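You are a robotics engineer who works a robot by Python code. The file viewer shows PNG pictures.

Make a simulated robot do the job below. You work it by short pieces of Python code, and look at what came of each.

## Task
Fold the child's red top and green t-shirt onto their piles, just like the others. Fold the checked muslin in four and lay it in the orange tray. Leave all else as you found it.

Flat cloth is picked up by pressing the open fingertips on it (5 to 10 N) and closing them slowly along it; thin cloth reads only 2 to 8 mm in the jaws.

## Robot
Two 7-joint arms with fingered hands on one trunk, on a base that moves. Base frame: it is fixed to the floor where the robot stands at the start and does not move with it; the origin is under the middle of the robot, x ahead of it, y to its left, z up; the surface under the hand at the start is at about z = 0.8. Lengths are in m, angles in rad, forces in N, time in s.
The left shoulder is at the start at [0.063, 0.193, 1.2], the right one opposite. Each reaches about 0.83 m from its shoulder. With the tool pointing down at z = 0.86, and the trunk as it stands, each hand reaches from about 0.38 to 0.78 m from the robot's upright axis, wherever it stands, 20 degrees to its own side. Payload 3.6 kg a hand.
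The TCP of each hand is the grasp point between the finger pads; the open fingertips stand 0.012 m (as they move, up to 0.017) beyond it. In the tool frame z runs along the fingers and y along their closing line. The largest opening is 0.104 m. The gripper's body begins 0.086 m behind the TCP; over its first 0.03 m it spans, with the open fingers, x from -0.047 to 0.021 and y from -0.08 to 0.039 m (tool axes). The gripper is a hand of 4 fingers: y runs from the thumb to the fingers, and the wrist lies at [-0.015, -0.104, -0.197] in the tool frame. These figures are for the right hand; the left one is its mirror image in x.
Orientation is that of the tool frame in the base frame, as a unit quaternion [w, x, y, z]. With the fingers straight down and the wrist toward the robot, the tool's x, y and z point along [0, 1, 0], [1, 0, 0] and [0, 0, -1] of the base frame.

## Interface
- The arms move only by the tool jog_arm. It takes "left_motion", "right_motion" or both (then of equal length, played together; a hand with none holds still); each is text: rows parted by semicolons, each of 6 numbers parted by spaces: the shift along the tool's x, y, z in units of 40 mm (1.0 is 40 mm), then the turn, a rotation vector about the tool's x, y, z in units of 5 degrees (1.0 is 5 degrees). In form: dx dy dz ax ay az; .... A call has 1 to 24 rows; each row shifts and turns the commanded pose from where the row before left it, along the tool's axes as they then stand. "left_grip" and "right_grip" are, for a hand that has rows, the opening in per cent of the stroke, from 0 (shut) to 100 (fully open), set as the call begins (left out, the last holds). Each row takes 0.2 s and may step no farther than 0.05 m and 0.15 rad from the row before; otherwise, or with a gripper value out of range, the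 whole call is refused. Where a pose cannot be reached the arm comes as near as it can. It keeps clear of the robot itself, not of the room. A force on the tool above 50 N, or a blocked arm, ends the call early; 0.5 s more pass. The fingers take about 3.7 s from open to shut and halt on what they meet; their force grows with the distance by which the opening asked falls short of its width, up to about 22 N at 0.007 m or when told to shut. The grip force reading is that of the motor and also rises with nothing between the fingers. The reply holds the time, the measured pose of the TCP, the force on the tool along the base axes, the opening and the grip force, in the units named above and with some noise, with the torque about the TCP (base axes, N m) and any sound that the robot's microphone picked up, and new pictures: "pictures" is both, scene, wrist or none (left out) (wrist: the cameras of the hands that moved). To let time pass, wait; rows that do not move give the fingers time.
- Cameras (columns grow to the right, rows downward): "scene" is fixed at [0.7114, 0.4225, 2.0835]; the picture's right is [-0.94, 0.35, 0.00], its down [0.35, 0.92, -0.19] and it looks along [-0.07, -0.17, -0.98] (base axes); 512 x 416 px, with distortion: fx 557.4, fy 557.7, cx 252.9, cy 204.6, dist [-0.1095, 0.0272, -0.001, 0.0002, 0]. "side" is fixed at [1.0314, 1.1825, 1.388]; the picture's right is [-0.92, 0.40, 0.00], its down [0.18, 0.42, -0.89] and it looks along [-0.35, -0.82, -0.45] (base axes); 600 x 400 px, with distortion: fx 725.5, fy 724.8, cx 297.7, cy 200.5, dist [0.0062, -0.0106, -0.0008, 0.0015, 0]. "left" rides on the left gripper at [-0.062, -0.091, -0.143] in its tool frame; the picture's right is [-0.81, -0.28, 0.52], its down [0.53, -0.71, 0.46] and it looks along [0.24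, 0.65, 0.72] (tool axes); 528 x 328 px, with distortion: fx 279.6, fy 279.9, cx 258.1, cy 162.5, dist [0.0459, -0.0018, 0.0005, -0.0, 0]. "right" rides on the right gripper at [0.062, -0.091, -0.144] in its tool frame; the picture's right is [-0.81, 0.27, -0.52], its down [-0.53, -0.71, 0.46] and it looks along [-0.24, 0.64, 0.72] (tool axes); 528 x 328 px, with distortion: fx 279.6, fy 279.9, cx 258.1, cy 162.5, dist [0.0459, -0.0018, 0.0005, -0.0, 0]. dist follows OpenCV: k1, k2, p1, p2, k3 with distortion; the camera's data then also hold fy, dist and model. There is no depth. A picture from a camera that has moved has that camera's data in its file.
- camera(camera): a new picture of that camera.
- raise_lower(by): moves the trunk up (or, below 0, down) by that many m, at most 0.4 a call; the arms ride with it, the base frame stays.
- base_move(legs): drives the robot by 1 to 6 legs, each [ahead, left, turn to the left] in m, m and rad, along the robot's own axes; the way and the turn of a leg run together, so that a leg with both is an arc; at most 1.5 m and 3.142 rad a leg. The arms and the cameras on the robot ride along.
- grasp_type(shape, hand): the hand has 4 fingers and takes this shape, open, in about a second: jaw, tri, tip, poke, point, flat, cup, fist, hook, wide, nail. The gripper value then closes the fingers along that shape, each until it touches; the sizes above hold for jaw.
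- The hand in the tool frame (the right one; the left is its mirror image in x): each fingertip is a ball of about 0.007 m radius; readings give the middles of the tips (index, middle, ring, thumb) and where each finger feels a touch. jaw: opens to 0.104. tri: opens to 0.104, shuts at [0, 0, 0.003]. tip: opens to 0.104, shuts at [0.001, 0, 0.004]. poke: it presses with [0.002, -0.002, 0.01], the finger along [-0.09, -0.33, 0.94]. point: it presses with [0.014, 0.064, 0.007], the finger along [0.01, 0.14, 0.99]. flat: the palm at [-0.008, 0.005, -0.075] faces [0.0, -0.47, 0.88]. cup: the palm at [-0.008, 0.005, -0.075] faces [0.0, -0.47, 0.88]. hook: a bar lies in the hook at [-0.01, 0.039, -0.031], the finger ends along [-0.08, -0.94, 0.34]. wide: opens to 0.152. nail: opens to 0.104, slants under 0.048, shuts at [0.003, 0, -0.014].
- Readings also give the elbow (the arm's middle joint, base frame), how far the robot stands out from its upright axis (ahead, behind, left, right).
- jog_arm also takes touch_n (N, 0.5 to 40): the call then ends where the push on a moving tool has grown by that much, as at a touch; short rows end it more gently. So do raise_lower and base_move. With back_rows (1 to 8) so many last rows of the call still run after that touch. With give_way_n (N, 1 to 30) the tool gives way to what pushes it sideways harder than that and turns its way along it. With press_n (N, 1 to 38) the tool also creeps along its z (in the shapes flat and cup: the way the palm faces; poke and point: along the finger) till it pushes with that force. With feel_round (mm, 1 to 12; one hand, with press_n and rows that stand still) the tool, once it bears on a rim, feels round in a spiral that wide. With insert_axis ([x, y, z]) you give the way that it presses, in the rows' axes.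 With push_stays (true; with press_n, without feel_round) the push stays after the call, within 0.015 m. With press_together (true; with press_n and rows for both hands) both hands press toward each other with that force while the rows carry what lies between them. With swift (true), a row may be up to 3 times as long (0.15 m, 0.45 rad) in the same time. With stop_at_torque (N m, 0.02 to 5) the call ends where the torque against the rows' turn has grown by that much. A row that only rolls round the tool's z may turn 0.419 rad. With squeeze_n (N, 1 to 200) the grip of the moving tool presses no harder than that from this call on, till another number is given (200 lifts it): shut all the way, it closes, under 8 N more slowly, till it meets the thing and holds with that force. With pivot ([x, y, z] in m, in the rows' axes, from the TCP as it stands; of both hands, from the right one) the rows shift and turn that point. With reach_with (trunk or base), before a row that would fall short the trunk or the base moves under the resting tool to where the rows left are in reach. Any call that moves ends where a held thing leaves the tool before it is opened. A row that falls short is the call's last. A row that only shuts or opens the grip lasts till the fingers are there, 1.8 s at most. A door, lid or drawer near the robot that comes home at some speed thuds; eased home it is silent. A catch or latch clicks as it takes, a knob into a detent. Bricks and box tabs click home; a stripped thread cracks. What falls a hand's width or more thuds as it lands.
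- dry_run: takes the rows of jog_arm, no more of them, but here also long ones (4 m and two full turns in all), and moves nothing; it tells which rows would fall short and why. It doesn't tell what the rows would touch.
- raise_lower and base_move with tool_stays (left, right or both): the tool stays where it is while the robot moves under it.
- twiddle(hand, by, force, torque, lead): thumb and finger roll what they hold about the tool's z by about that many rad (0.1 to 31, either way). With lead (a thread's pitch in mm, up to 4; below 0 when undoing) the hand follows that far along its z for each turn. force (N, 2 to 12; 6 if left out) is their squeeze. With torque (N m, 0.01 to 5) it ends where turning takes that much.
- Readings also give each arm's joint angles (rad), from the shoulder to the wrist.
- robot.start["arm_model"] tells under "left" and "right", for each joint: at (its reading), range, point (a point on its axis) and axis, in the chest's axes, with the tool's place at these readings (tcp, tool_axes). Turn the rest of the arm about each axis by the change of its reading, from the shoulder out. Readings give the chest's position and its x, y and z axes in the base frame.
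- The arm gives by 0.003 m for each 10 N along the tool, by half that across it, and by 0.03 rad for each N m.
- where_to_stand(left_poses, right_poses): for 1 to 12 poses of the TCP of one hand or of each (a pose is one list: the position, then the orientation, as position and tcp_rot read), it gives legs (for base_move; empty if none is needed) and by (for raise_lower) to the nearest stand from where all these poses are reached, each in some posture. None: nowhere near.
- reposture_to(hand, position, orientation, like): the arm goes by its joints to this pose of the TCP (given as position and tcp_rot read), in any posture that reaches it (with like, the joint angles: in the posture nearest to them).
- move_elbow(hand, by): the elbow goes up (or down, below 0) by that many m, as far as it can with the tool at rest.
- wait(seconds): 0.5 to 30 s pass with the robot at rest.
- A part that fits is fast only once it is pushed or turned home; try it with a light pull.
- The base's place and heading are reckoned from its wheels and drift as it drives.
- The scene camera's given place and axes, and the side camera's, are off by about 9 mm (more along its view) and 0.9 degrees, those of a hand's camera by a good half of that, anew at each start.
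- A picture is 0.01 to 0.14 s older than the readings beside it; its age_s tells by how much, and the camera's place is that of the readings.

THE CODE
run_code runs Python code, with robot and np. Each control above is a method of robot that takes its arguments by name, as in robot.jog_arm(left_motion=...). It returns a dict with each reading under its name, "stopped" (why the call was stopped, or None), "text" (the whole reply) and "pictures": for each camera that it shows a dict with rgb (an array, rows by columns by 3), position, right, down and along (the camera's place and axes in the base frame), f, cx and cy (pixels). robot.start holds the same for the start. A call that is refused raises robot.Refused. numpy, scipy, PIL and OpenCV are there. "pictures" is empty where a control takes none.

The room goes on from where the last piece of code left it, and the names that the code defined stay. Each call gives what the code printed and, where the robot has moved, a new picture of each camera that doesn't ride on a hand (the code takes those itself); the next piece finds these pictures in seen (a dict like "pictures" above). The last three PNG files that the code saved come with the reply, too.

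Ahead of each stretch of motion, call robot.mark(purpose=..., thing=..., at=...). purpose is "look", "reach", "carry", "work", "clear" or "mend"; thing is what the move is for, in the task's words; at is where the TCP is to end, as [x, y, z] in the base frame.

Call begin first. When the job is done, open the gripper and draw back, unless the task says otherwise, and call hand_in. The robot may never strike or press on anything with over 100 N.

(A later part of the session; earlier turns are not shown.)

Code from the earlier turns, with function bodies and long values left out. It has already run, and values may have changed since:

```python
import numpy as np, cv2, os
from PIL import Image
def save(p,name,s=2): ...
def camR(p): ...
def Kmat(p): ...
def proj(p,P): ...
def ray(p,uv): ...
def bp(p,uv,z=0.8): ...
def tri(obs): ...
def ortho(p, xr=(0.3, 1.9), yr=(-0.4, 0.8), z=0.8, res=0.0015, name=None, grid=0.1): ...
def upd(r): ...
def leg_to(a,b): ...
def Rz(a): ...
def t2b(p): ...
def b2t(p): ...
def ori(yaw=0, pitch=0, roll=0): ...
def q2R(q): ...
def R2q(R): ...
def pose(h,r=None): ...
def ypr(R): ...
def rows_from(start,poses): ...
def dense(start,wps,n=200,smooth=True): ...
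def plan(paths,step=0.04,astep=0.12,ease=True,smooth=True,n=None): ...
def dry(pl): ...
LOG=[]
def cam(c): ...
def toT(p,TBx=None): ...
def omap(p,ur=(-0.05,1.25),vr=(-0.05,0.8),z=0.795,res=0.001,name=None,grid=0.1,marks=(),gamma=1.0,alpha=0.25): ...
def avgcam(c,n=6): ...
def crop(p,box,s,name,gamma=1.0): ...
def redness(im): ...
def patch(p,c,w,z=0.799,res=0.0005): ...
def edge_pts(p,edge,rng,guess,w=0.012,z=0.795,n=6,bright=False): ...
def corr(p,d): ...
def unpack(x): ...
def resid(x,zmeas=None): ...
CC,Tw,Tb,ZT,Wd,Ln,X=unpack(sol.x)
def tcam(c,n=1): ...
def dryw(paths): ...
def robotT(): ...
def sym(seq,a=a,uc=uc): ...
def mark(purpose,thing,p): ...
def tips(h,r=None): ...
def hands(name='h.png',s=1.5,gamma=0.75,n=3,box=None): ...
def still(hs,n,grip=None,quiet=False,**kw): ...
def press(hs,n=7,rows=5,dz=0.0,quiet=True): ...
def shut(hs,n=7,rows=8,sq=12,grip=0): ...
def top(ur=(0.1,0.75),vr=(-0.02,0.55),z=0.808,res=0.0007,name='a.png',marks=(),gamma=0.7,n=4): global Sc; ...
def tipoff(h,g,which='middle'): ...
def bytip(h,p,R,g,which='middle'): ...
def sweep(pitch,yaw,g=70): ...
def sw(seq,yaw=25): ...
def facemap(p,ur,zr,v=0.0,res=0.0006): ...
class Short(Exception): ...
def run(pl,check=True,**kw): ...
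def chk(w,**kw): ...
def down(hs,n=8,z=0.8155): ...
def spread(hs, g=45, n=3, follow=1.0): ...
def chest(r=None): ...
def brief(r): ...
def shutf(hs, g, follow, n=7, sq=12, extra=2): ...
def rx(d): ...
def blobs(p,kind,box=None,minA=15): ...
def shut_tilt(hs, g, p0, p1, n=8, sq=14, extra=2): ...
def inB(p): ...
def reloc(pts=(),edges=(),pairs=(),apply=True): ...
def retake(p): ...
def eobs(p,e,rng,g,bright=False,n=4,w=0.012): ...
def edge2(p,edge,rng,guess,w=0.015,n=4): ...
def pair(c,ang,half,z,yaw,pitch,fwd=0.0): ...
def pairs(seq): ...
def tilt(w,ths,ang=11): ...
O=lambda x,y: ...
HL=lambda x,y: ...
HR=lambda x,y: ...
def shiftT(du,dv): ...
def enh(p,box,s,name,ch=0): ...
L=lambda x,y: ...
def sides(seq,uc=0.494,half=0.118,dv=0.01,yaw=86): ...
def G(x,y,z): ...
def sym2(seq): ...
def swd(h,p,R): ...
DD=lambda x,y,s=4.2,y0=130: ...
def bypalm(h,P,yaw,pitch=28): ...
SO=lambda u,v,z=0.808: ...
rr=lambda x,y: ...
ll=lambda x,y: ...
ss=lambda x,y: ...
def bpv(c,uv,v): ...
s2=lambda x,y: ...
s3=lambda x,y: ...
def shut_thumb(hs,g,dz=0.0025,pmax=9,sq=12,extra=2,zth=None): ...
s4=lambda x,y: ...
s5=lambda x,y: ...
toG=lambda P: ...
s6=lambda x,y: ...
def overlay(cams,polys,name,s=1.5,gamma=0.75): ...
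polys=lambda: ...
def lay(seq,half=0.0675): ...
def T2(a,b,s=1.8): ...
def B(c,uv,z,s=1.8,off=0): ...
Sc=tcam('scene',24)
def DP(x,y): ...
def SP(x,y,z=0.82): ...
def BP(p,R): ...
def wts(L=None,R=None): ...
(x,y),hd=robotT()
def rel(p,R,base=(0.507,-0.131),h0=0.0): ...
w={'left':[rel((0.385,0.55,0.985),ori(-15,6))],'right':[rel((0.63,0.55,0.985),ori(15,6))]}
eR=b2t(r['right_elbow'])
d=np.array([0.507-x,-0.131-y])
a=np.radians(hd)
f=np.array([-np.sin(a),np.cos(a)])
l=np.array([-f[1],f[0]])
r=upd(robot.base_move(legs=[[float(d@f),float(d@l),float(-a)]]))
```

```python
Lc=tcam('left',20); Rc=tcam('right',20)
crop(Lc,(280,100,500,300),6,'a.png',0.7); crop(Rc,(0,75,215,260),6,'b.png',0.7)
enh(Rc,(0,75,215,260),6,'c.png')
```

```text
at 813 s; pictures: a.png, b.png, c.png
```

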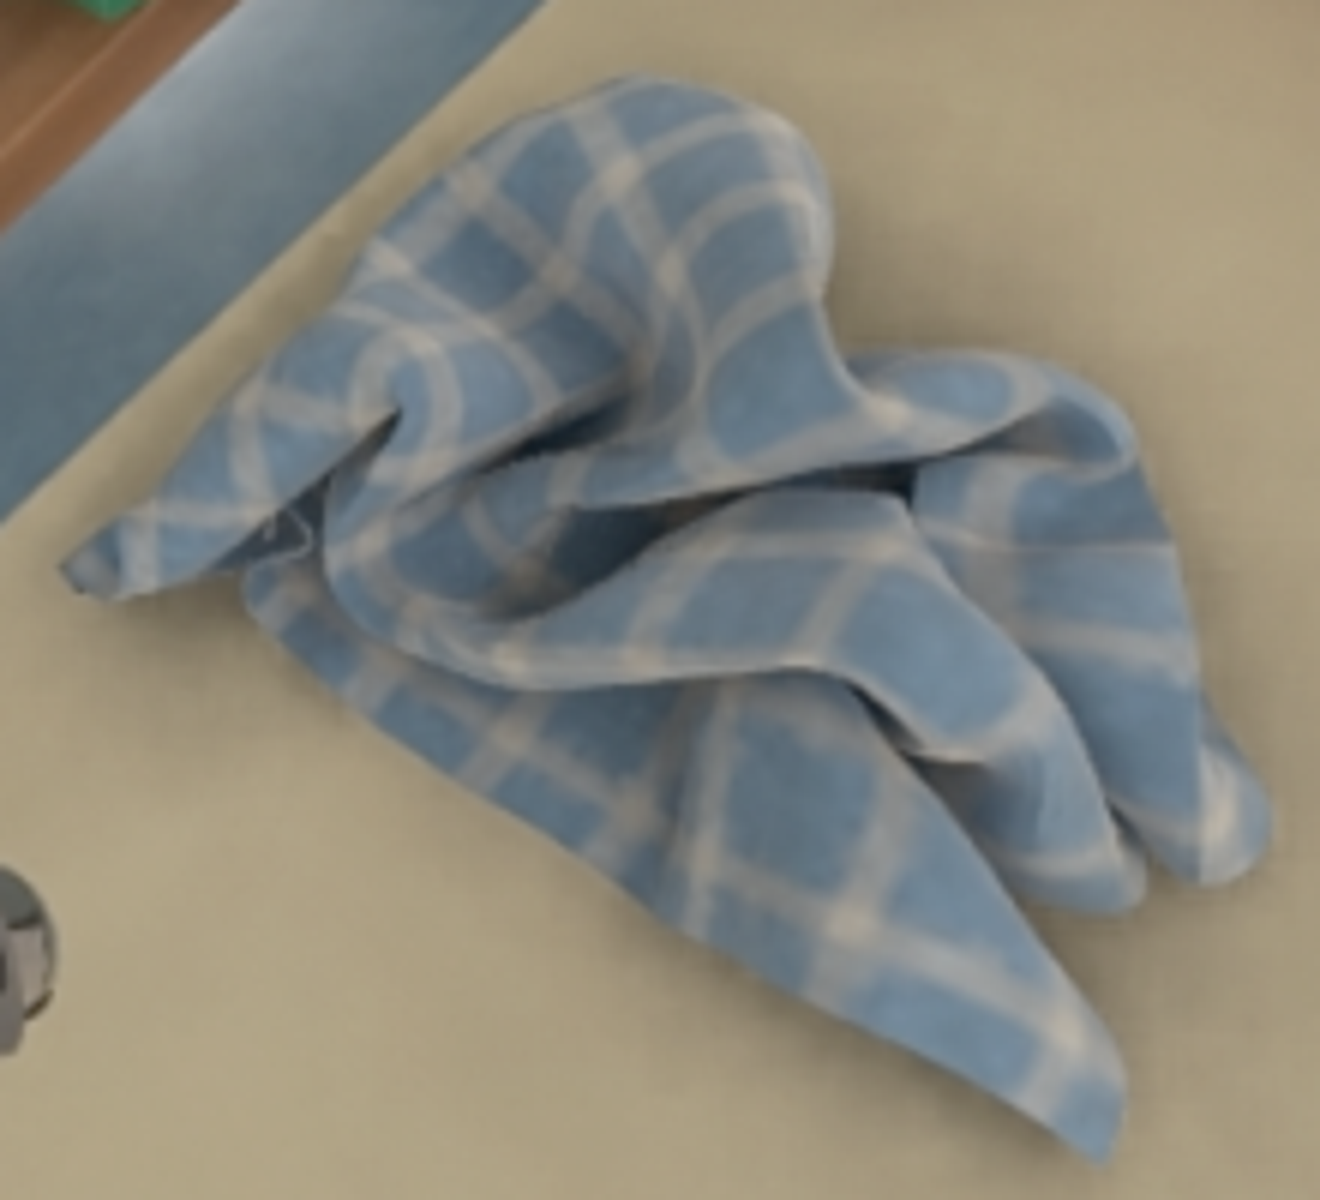

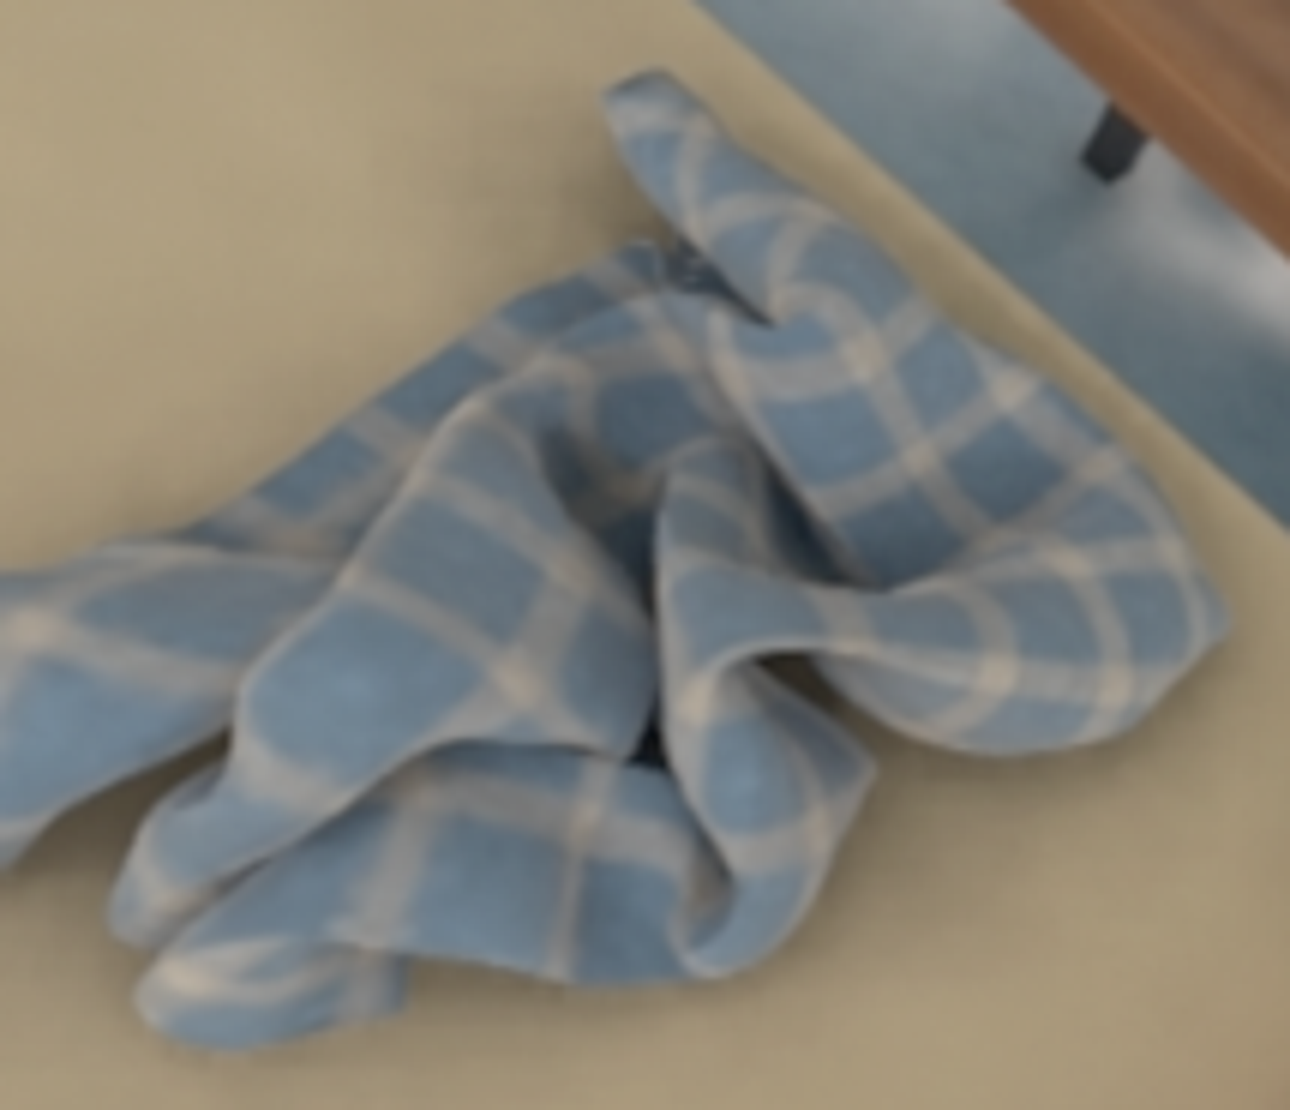

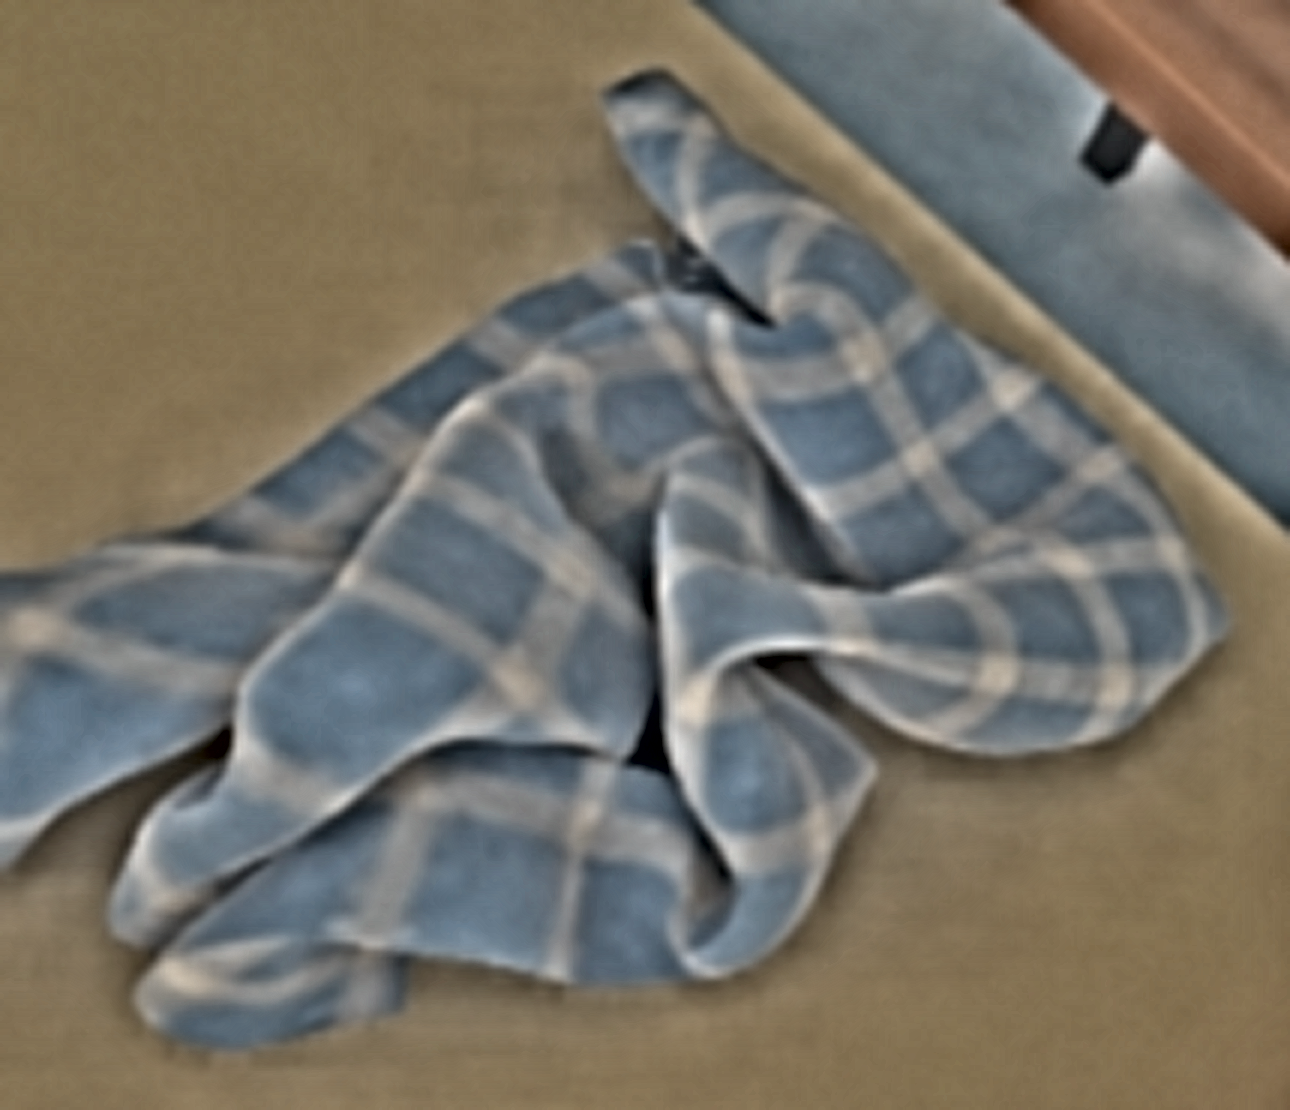

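```python
LA=lambda x,y:(Lc,np.array([(x+0.5)/6+280-0.5,(y+0.5)/6+100-0.5]))
RB=lambda x,y:(Rc,np.array([(x+0.5)/6-0.5,(y+0.5)/6+75-0.5]))
F={'curl':(LA(105,598),RB(605,98),SP(187,260),DP(1185,435)),
   'xD':(LA(850,925),RB(28,630),SP(345,765),None),
   'x2':(LA(620,178),RB(1072,565),SP(668,308),DP(315,822)),
   'xm':(LA(470,182),RB(1012,392),SP(520,195),None),
   'x5':(LA(885,415),RB(698,700),SP(600,603),None),
   'B':(LA(640,78),RB(1225,615),SP(755,170),None),
   'A':(LA(62,570),RB(655,72),SP(155,155),DP(1335,665))}
for k,(l,r_,s,d_) in F.items():
    X,e=tri([l,r_]); q=bp(s[0],s[1],X[2]); print(k,np.round(X,4),round(e[0],4),'scene-hand',np.round(q-X,4)[:2])
for z in (0.803,0.808,0.813): print('D',z,np.round(bp(*LA(1105,1162),z),4),np.round(bp(*SP(338,880),z),4))
```

```text
curl [0.4123 0.681  0.8183] 0.0002 scene-hand [ 0.0202 -0.0138]
xD [0.4648 0.5325 0.8249] 0.0001 scene-hand [ 0.0112 -0.0063]
x2 [0.5542 0.6645 0.8256] 0.0002 scene-hand [ 0.0117 -0.0109]
xm [0.5252 0.6644 0.8561] 0.0011 scene-hand [-0.0059  0.0197]
x5 [0.5334 0.5823 0.8377] 0.0004 scene-hand [ 0.0112 -0.0102]
B [0.5835 0.6925 0.812 ] 0.001 scene-hand [0.0097 0.0002]
A [0.4091 0.6977 0.8159] 0.0002 scene-hand [ 0.0147 -0.0009]
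D 0.803 [0.4653 0.4959 0.803 ] [0.477  0.4916 0.803 ]
D 0.808 [0.4647 0.495  0.808 ] [0.4763 0.4922 0.808 ]
D 0.813 [0.4641 0.4942 0.813 ] [0.4756 0.4928 0.813 ]
at 813 s; pictures: none, as the robot has not moved
```

```python
e1=edge2(Lc,'K',(0.33,0.66),Wd+0.005,w=0.025,n=6); e2=edge2(Rc,'K',(0.3,0.64),Wd+0.005,w=0.025,n=6)
prs=[]
for k in ('xD','x2','x5'):
    l,r_,s,_=F[k]; prs+=[(l[0],l[1],s[0],s[1]),(r_[0],r_[1],s[0],s[1])]
l=LA(1105,1162); s=SP(338,880); prs.append((l[0],l[1],s[0],s[1]))
reloc(edges=e1+e2,pairs=prs)
Lc=retake(Lc); Rc=retake(Rc)
for k,(l,r_,s,d_) in F.items():
    X,e=tri([(Lc,l[1]),(Rc,r_[1])]); q=bp(s[0],s[1],X[2]); print(k,np.round(X,4),round(e[0],4),'scene-hand',np.round(q-X,4)[:2])
print('D',tri([LA(1105,1162),SP(338,880)]))
a=omap(Lc,ur=(0.42,0.56),vr=(0.46,0.62),z=0.81,res=0.0002,grid=0.02,gamma=0.7,alpha=0.15)
b=omap(Sc,ur=(0.42,0.56),vr=(0.46,0.62),z=0.81,res=0.0002,grid=0.02,gamma=0.7,alpha=0.15)
Image.fromarray(np.concatenate([a,b],1)).save('c.png')
for nm,l,s in [('x0',LA(1068,1030),SP(352,850)),('e1',LA(830,1000),SP(305,770)),('x1',LA(705,878),SP(320,680)),('n1',LA(905,790),SP(425,740))]: print(nm,tri([l,s]))
```

```text
K [0.7344, 0.7354, 0.7369, 0.7379, 0.7389, 0.7399]
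K [0.7344, 0.7354, 0.7359, 0.7369, 0.7374, 0.7379]
res [-0.3 -0.3 -0.1 -0.1 -0.  -0.  -0.2 -0.2 -0.4 -0.4 -0.5 -0.7  0.2  1.7  0.8  2.1  1.1  2.4  0.7 -0.  -0.1  0.1]
robot (array([ 0.5065, -0.1225]), np.float64(-0.5744817282468802)) -> (array([ 0.5081, -0.1249]), np.float64(-1.3791343844350052))
curl [0.4252 0.6799 0.8183] 0.0002 scene-hand [ 0.0074 -0.0127]
xD [0.4755 0.5306 0.8249] 0.0001 scene-hand [ 0.0004 -0.0044]
x2 [0.5667 0.6614 0.8256] 0.0002 scene-hand [-0.0009 -0.0077]
xm [0.5377 0.6617 0.8561] 0.0011 scene-hand [-0.0185  0.0224]
x5 [0.5448 0.5795 0.8377] 0.0004 scene-hand [-0.0003 -0.0074]
B [0.5965 0.6889 0.812 ] 0.001 scene-hand [-0.0033  0.0038]
A [0.4222 0.6966 0.8159] 0.0002 scene-hand [0.0016 0.0002]
D (array([0.4751, 0.4926, 0.8114]), [np.float64(0.0006704066230829431), np.float64(0.0006704066230829626)])
x0 (array([0.4802, 0.5026, 0.8287]), [np.float64(0.0028245522817548696), np.float64(0.002824552281754875)])
e1 (array([0.4647, 0.5249, 0.8255]), [np.float64(4.1467204388769846e-05), np.float64(4.146720438880239e-05)])
x1 (array([0.4677, 0.5498, 0.8237]), [np.float64(0.0013625921068864174), np.float64(0.0013625921068865774)])
n1 (array([0.4954, 0.5345, 0.8386]), [np.float64(0.000734055117163324), np.float64(0.0007340551171632942)])
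at 813 s; pictures: c.png
```

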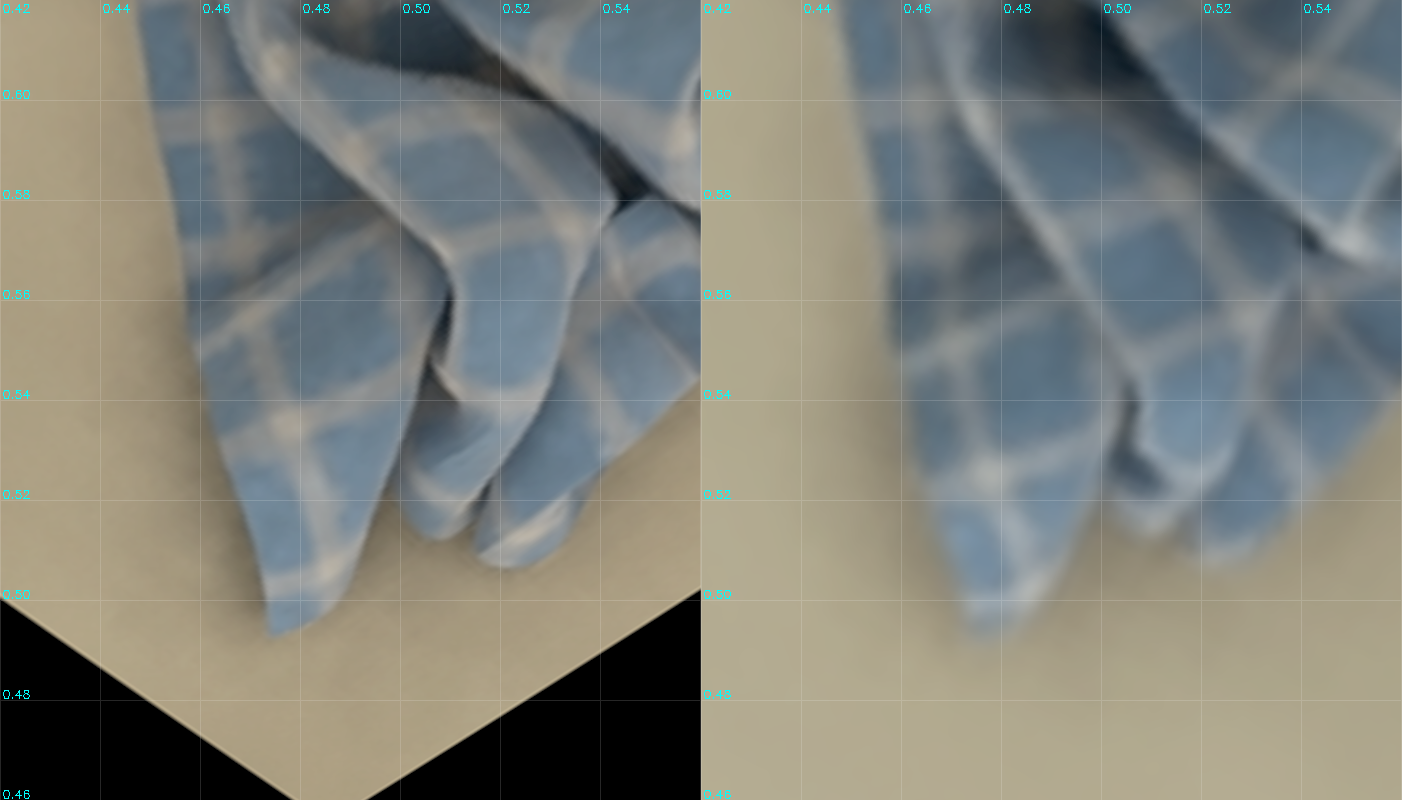

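```python
mark('reach','checked muslin',(0.475,0.499,0.813))
w={'left':[((0.455,0.505,0.89),ori(-3,2)),((0.475,0.499,0.848),ori(0,0))]}
print(chk(w)); r=run(plan(w,step=0.03),grip={'left':35})
Lc,Rc=hands('h.png',s=1.8,n=5); print(tips('left'))
```

```text
every row is in reach
t=814.8 stopped=None
  left: p=[0.4746 0.4989 0.8484] ypr=[-0.1  0.   0.1] F=[0.1 0.1 0.2] open=0.0354 grip=0.1
  right: p=[0.649  0.554  0.9858] ypr=[13.7  6.4  0. ] F=[ 0.7  0.4 -0.1] open=0.0402 grip=0.1 
  left joints allow a turn about the tool's z of: [2.094, -1.745] | stops so far: 1
  elbows [0.234 0.252 0.934] [0.854 0.238 1.033] trunk [-0.277, 0.259]
[[0.4806 0.5239 0.8451]
 [0.4638 0.524  0.8442]
 [0.4477 0.524  0.8477]
 [0.4749 0.4727 0.8459]]
at 815 s; pictures: scene, side, h.png
```

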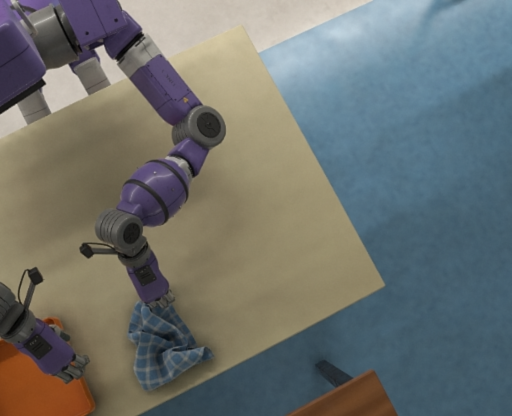

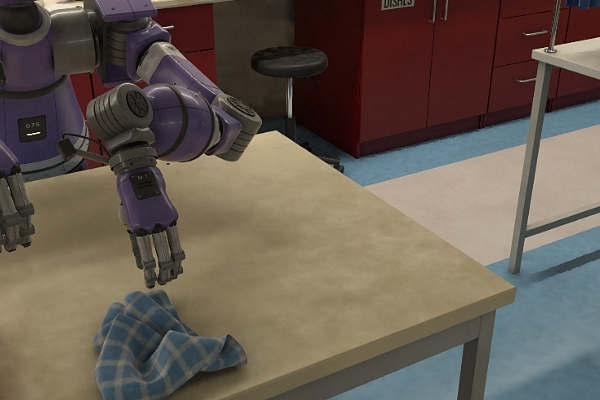

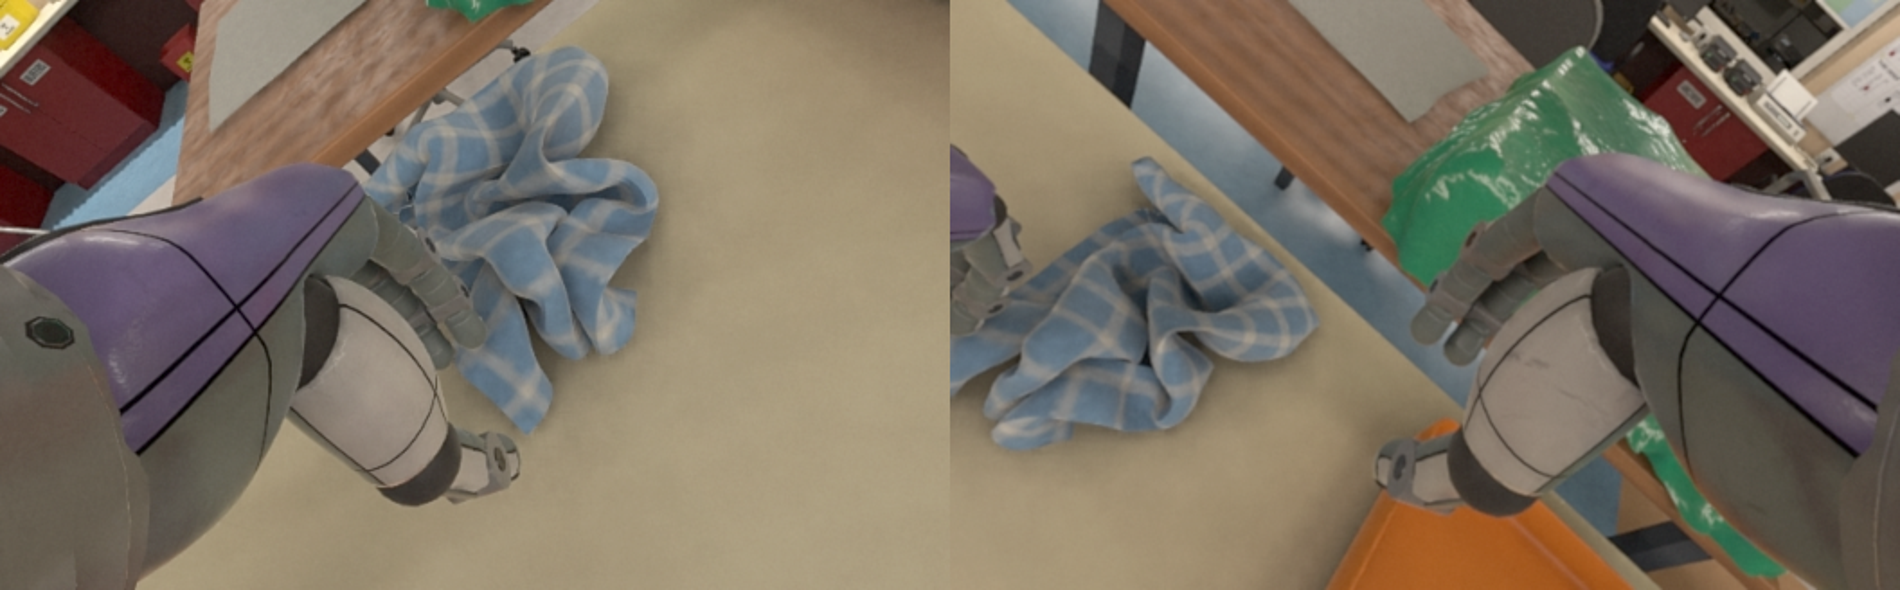

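```python
L1=retake(F['xD'][0][0]); Lc=tcam('left',16)
crop(Lc,(230,100,380,260),8,'a.png',0.7)
print('D',tri([(L1,LA(1105,1162)[1]),(Lc,np.array([527.5/1.8-0.5,434.5/1.8-0.5]))]))
print('C',tri([(Rc,RB(405,1005)[1]),(Lc,np.array([636/1.8-0.5,291/1.8-0.5]))]))
```

```text
D (array([0.4751, 0.4933, 0.8055]), [np.float64(0.0003378778801700558), np.float64(0.00033787788016997655)])
C (array([0.5446, 0.5323, 0.7947]), [np.float64(0.0005518166592531271), np.float64(0.0005518166592532699)])
at 815 s; pictures: a.png
```

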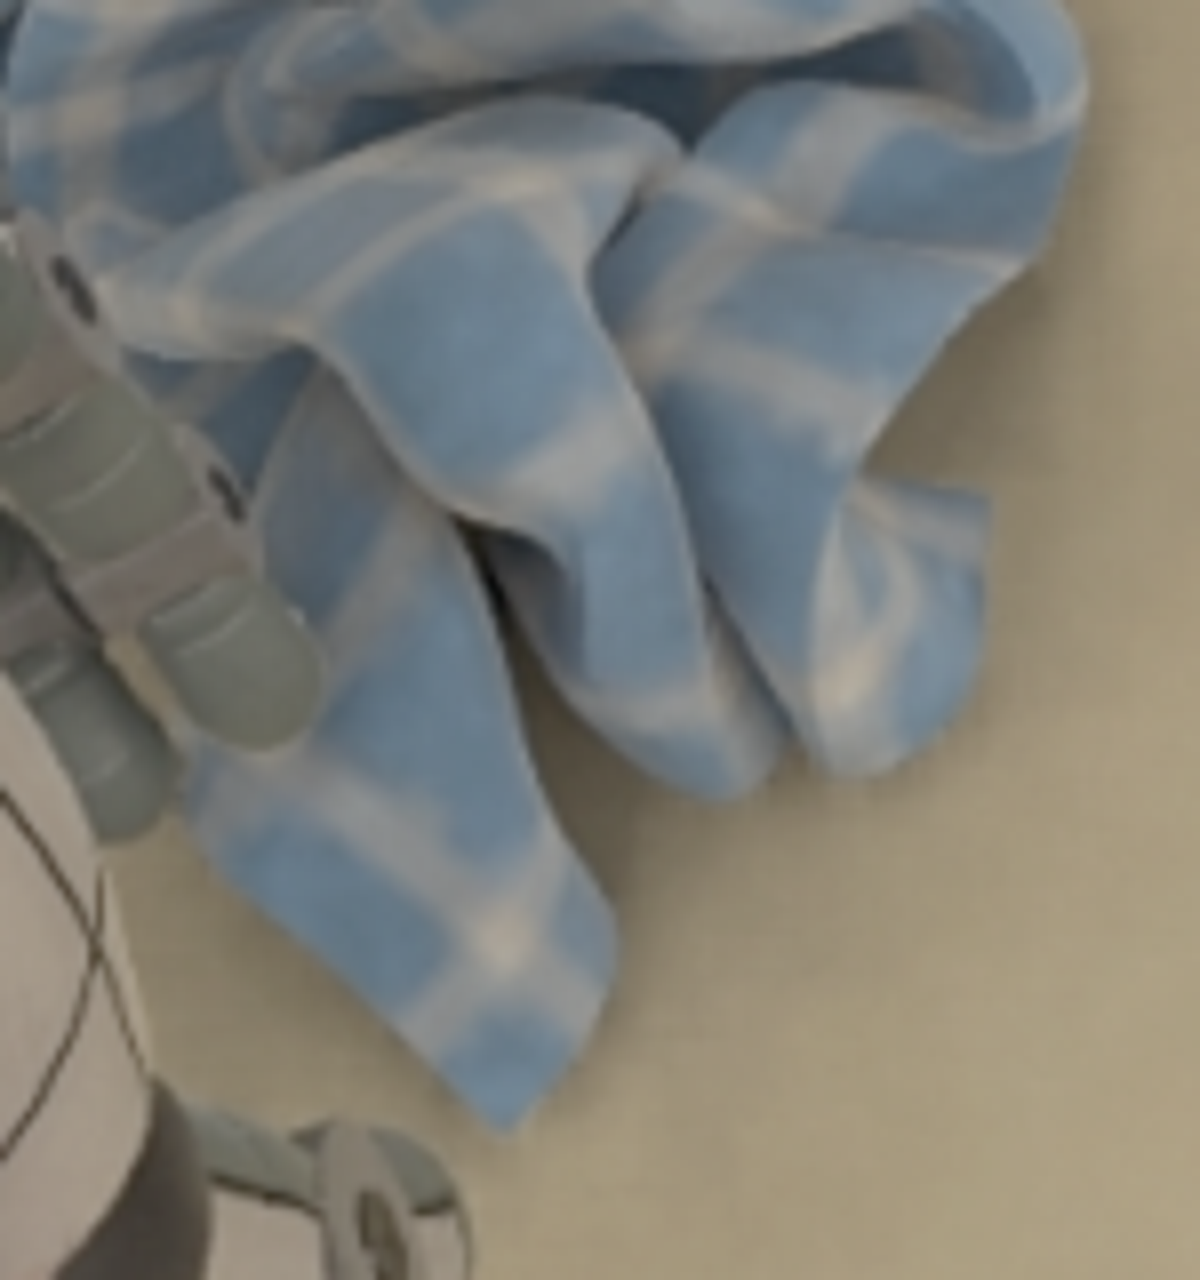

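```python
run(plan({'left':[((0.474,0.498,0.822),ori(0,0))]},step=0.015),quiet=True)
down(['left'],7)
La,Ra=hands('a.png',s=1.8,n=3)
shutf(['left'],35,0.3,n=7,sq=12)
p,R=pose('left')
mark('work','checked muslin',(0.27,0.41,0.855))
run(plan({'left':[(p+[-0.012,-0.012,0.035],R)]},step=0.015))
Lc,Rc=hands('h.png',s=1.8,n=5)
```

```text
press left p [0.4741 0.498  0.8113] F [0.3 0.4 7.1] centre of load (tool) [-0.004 -0.005  0.   ] None
shut left p [0.4745 0.5029 0.8111] open 0.0 grip 11.9 F [0.6, -1.6, 5.7] tips [[-0.0068, 0.0021, 0.0041], [0.0107, -0.0018, 0.0038], [0.0292, -0.0003, 0.0003], [-0.0004, -0.0042, 0.0027]] None 
t=821.3 stopped=None
  left: p=[0.4621 0.4913 0.8429] ypr=[ 0.1 -0.1 -0.1] F=[0.2 0.  0.1] open=0.0 grip=2.9
  right: p=[0.6491 0.5539 0.9858] ypr=[13.7  6.4  0. ] F=[0.4 0.5 0. ] open=0.0402 grip=0.2 
  left joints allow a turn about the tool's z of: [2.269, -1.92] | stops so far: 1
  elbows [0.222 0.245 0.926] [0.854 0.238 1.033] trunk [-0.277, 0.259]
at 822 s; pictures: scene, side, a.png, h.png
```

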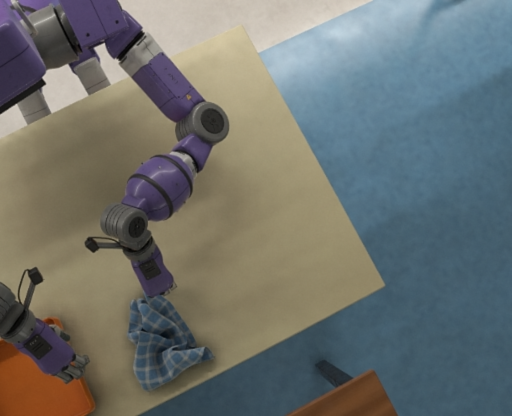

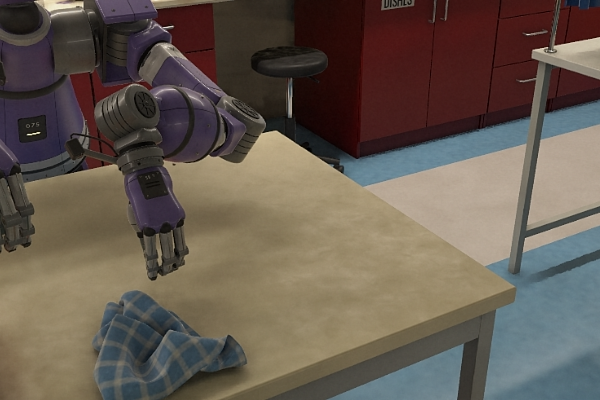

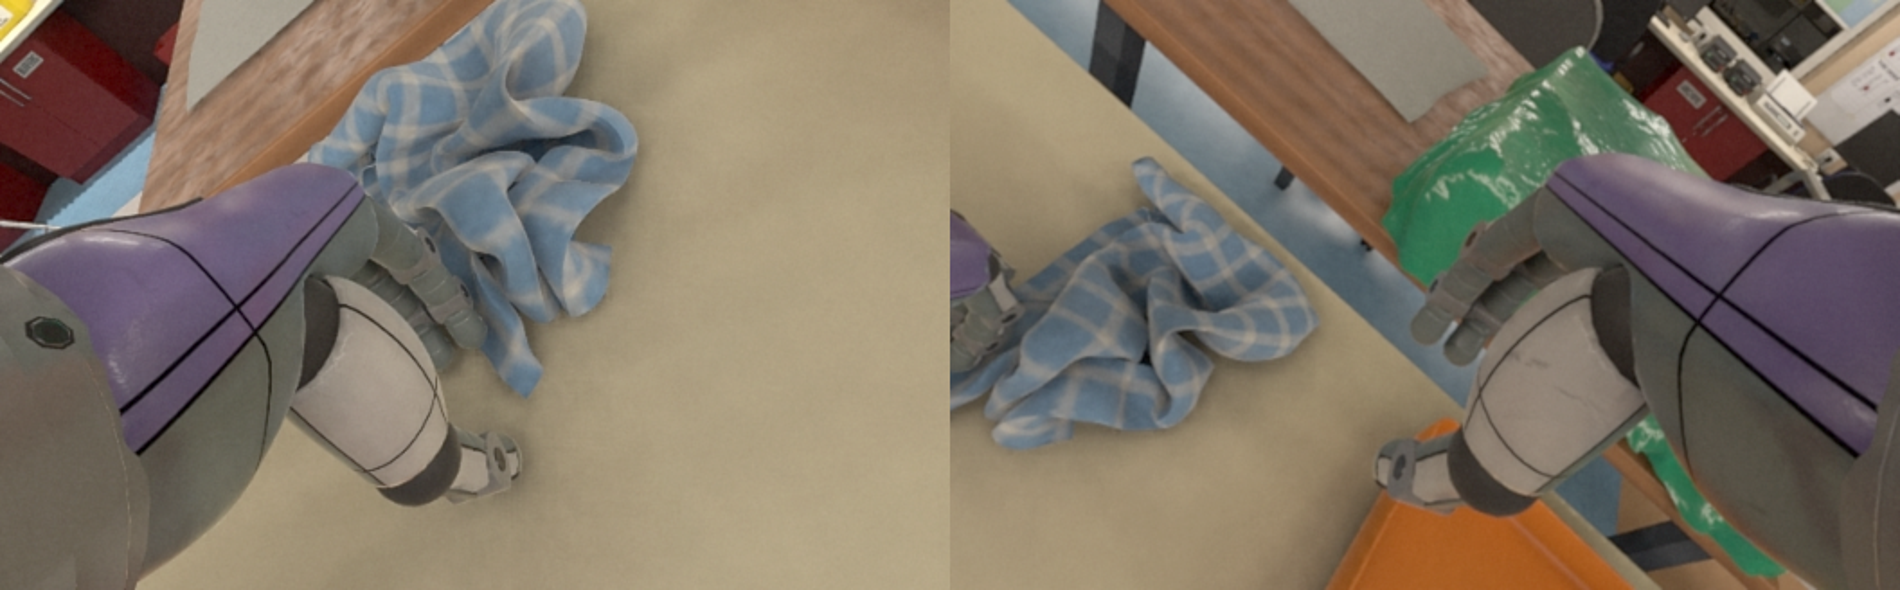

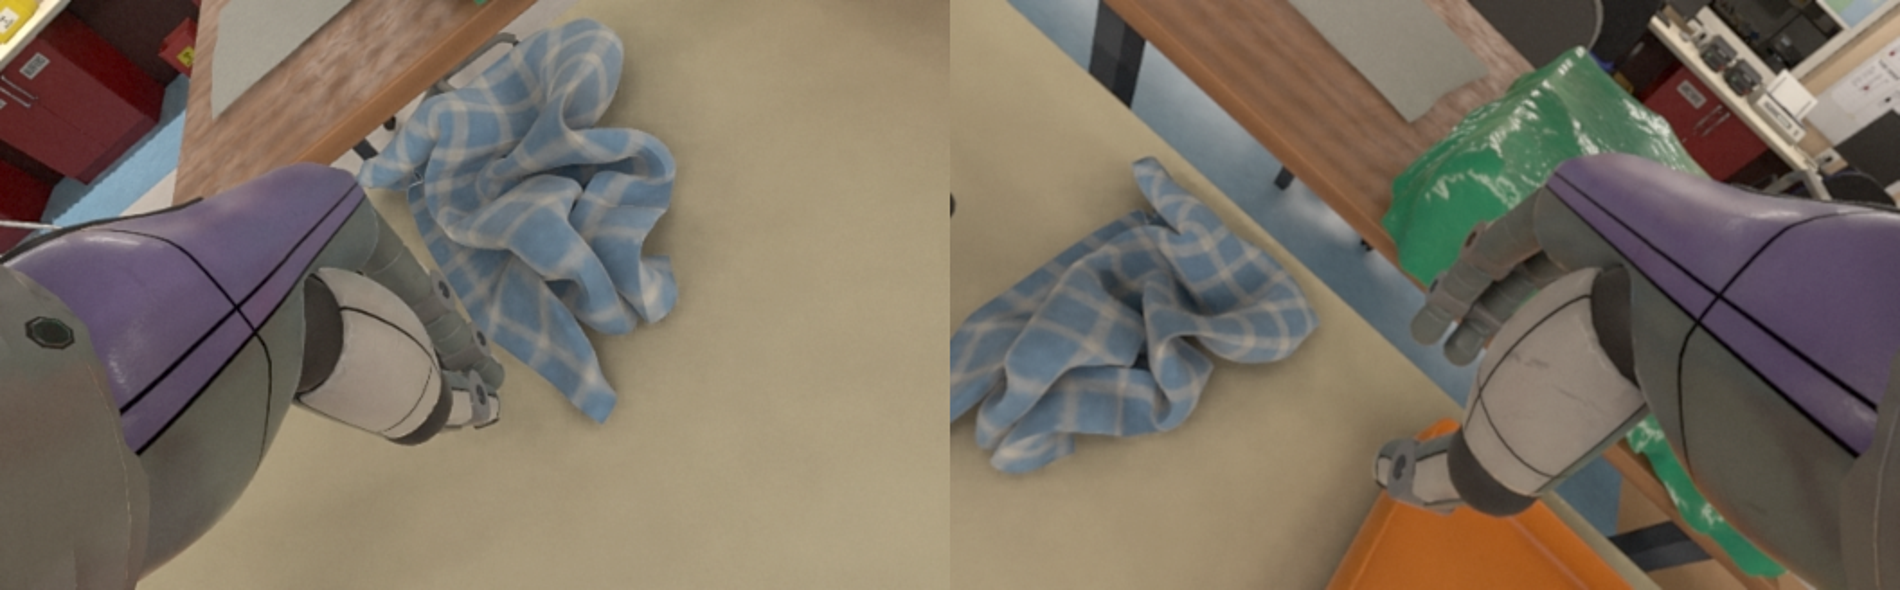

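```python
Lc=tcam('left',16); Sc=tcam('scene',12); Dc=tcam('side',12)
crop(Lc,(240,100,390,260),7,'a.png',0.7)
a=omap(Lc,ur=(0.43,0.57),vr=(0.45,0.61),z=0.808,res=0.0002,grid=0.02,gamma=0.7,alpha=0.15)
b=omap(Sc,ur=(0.43,0.57),vr=(0.45,0.61),z=0.808,res=0.0002,grid=0.02,gamma=0.7,alpha=0.15)
Image.fromarray(np.concatenate([a,b],1)).save('c.png')
crop(Dc,(80,270,200,350),9,'b.png',0.65)
```

```text
at 822 s; pictures: a.png, c.png, b.png
```

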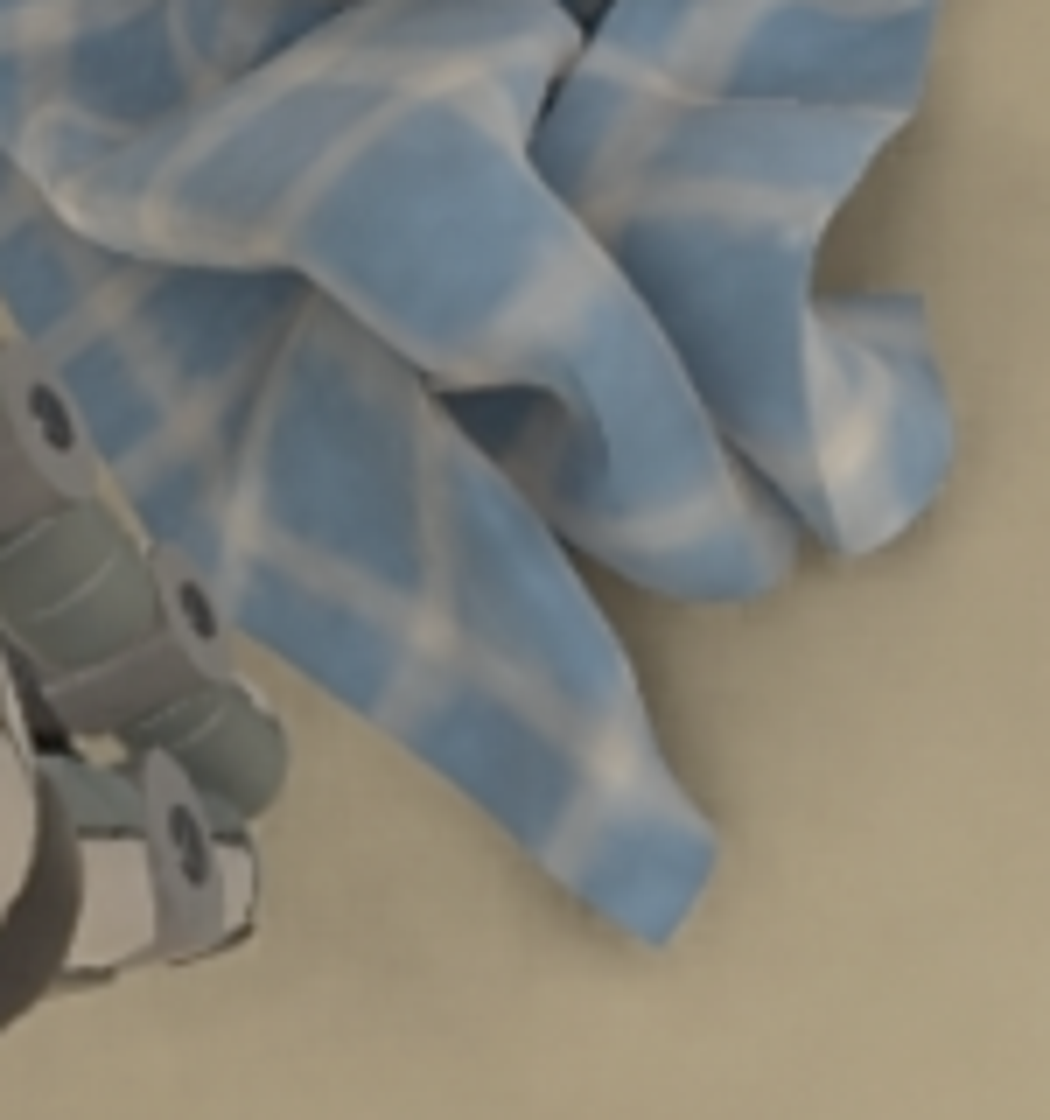

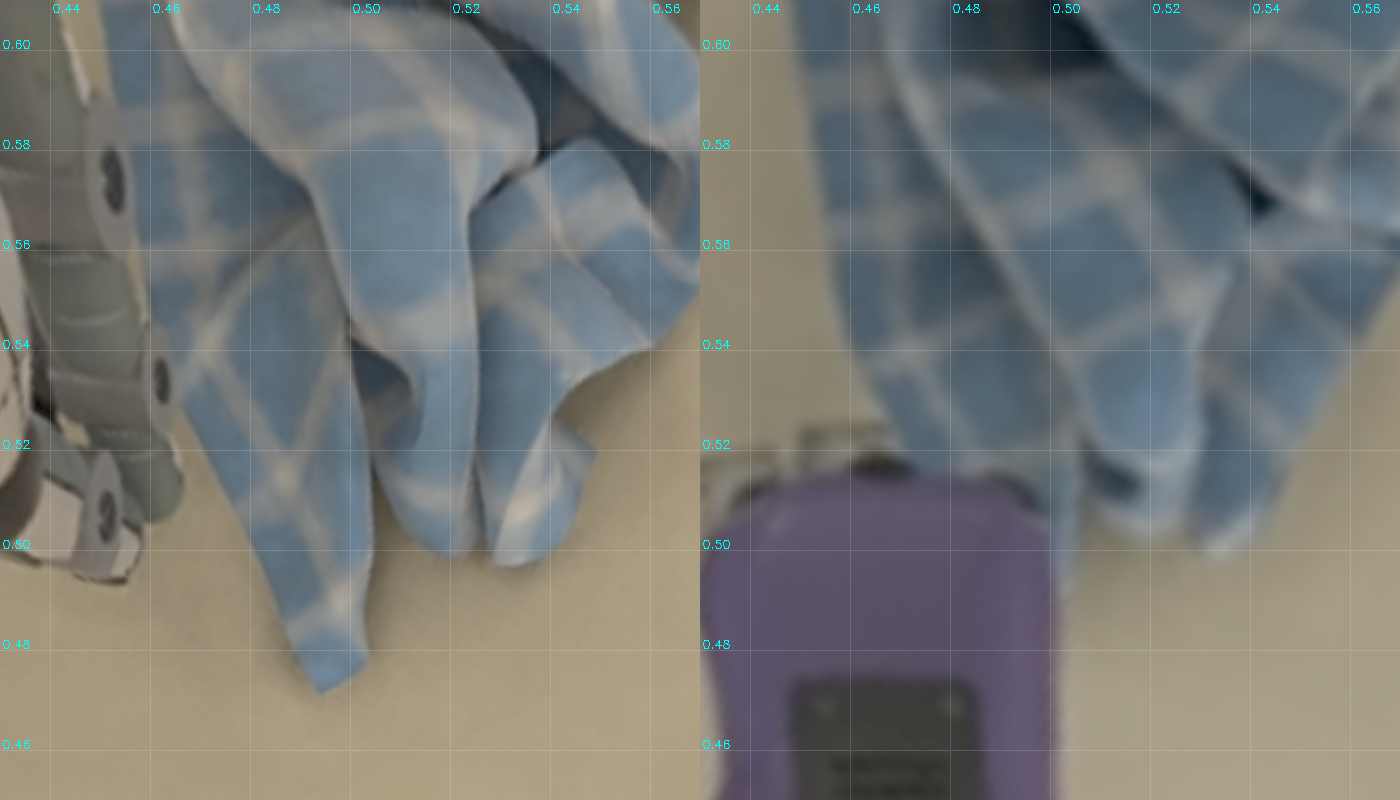

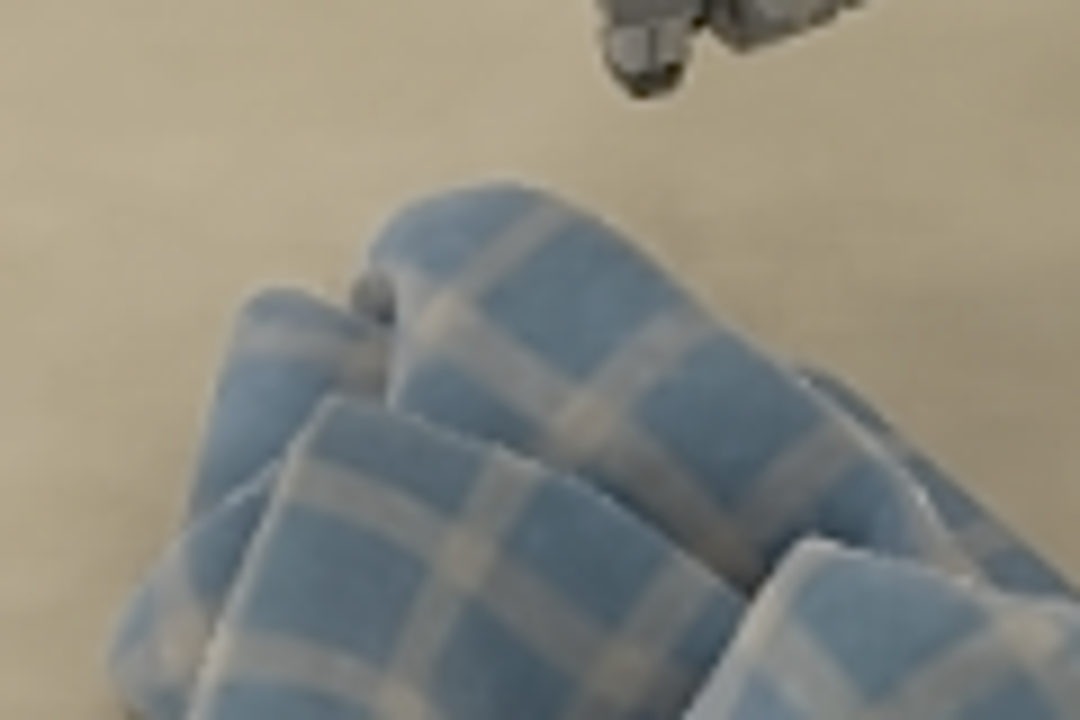

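```python
mark('mend','checked muslin',(0.495,0.48,0.813))
run(plan({'left':[((0.4945,0.4805,0.845),ori(3,0))]},n=5),grip={'left':33},hold=1,quiet=True)
run(plan({'left':[((0.4945,0.4805,0.823),ori(3,0))]},step=0.015),quiet=True)
down(['left'],7)
Lc=tcam('left',8); crop(Lc,(200,130,380,300),6,'a.png',0.7); print(tips('left'))
```

```text
press left p [0.494  0.482  0.8114] F [-0.8 -0.4  6.7] centre of load (tool) [-0.005  0.022 -0.001] None
[[0.4987 0.5052 0.8075]
 [0.4813 0.5052 0.808 ]
 [0.4651 0.5055 0.8106]
 [0.4954 0.4579 0.8092]]
at 826 s; pictures: scene, side, a.png
```

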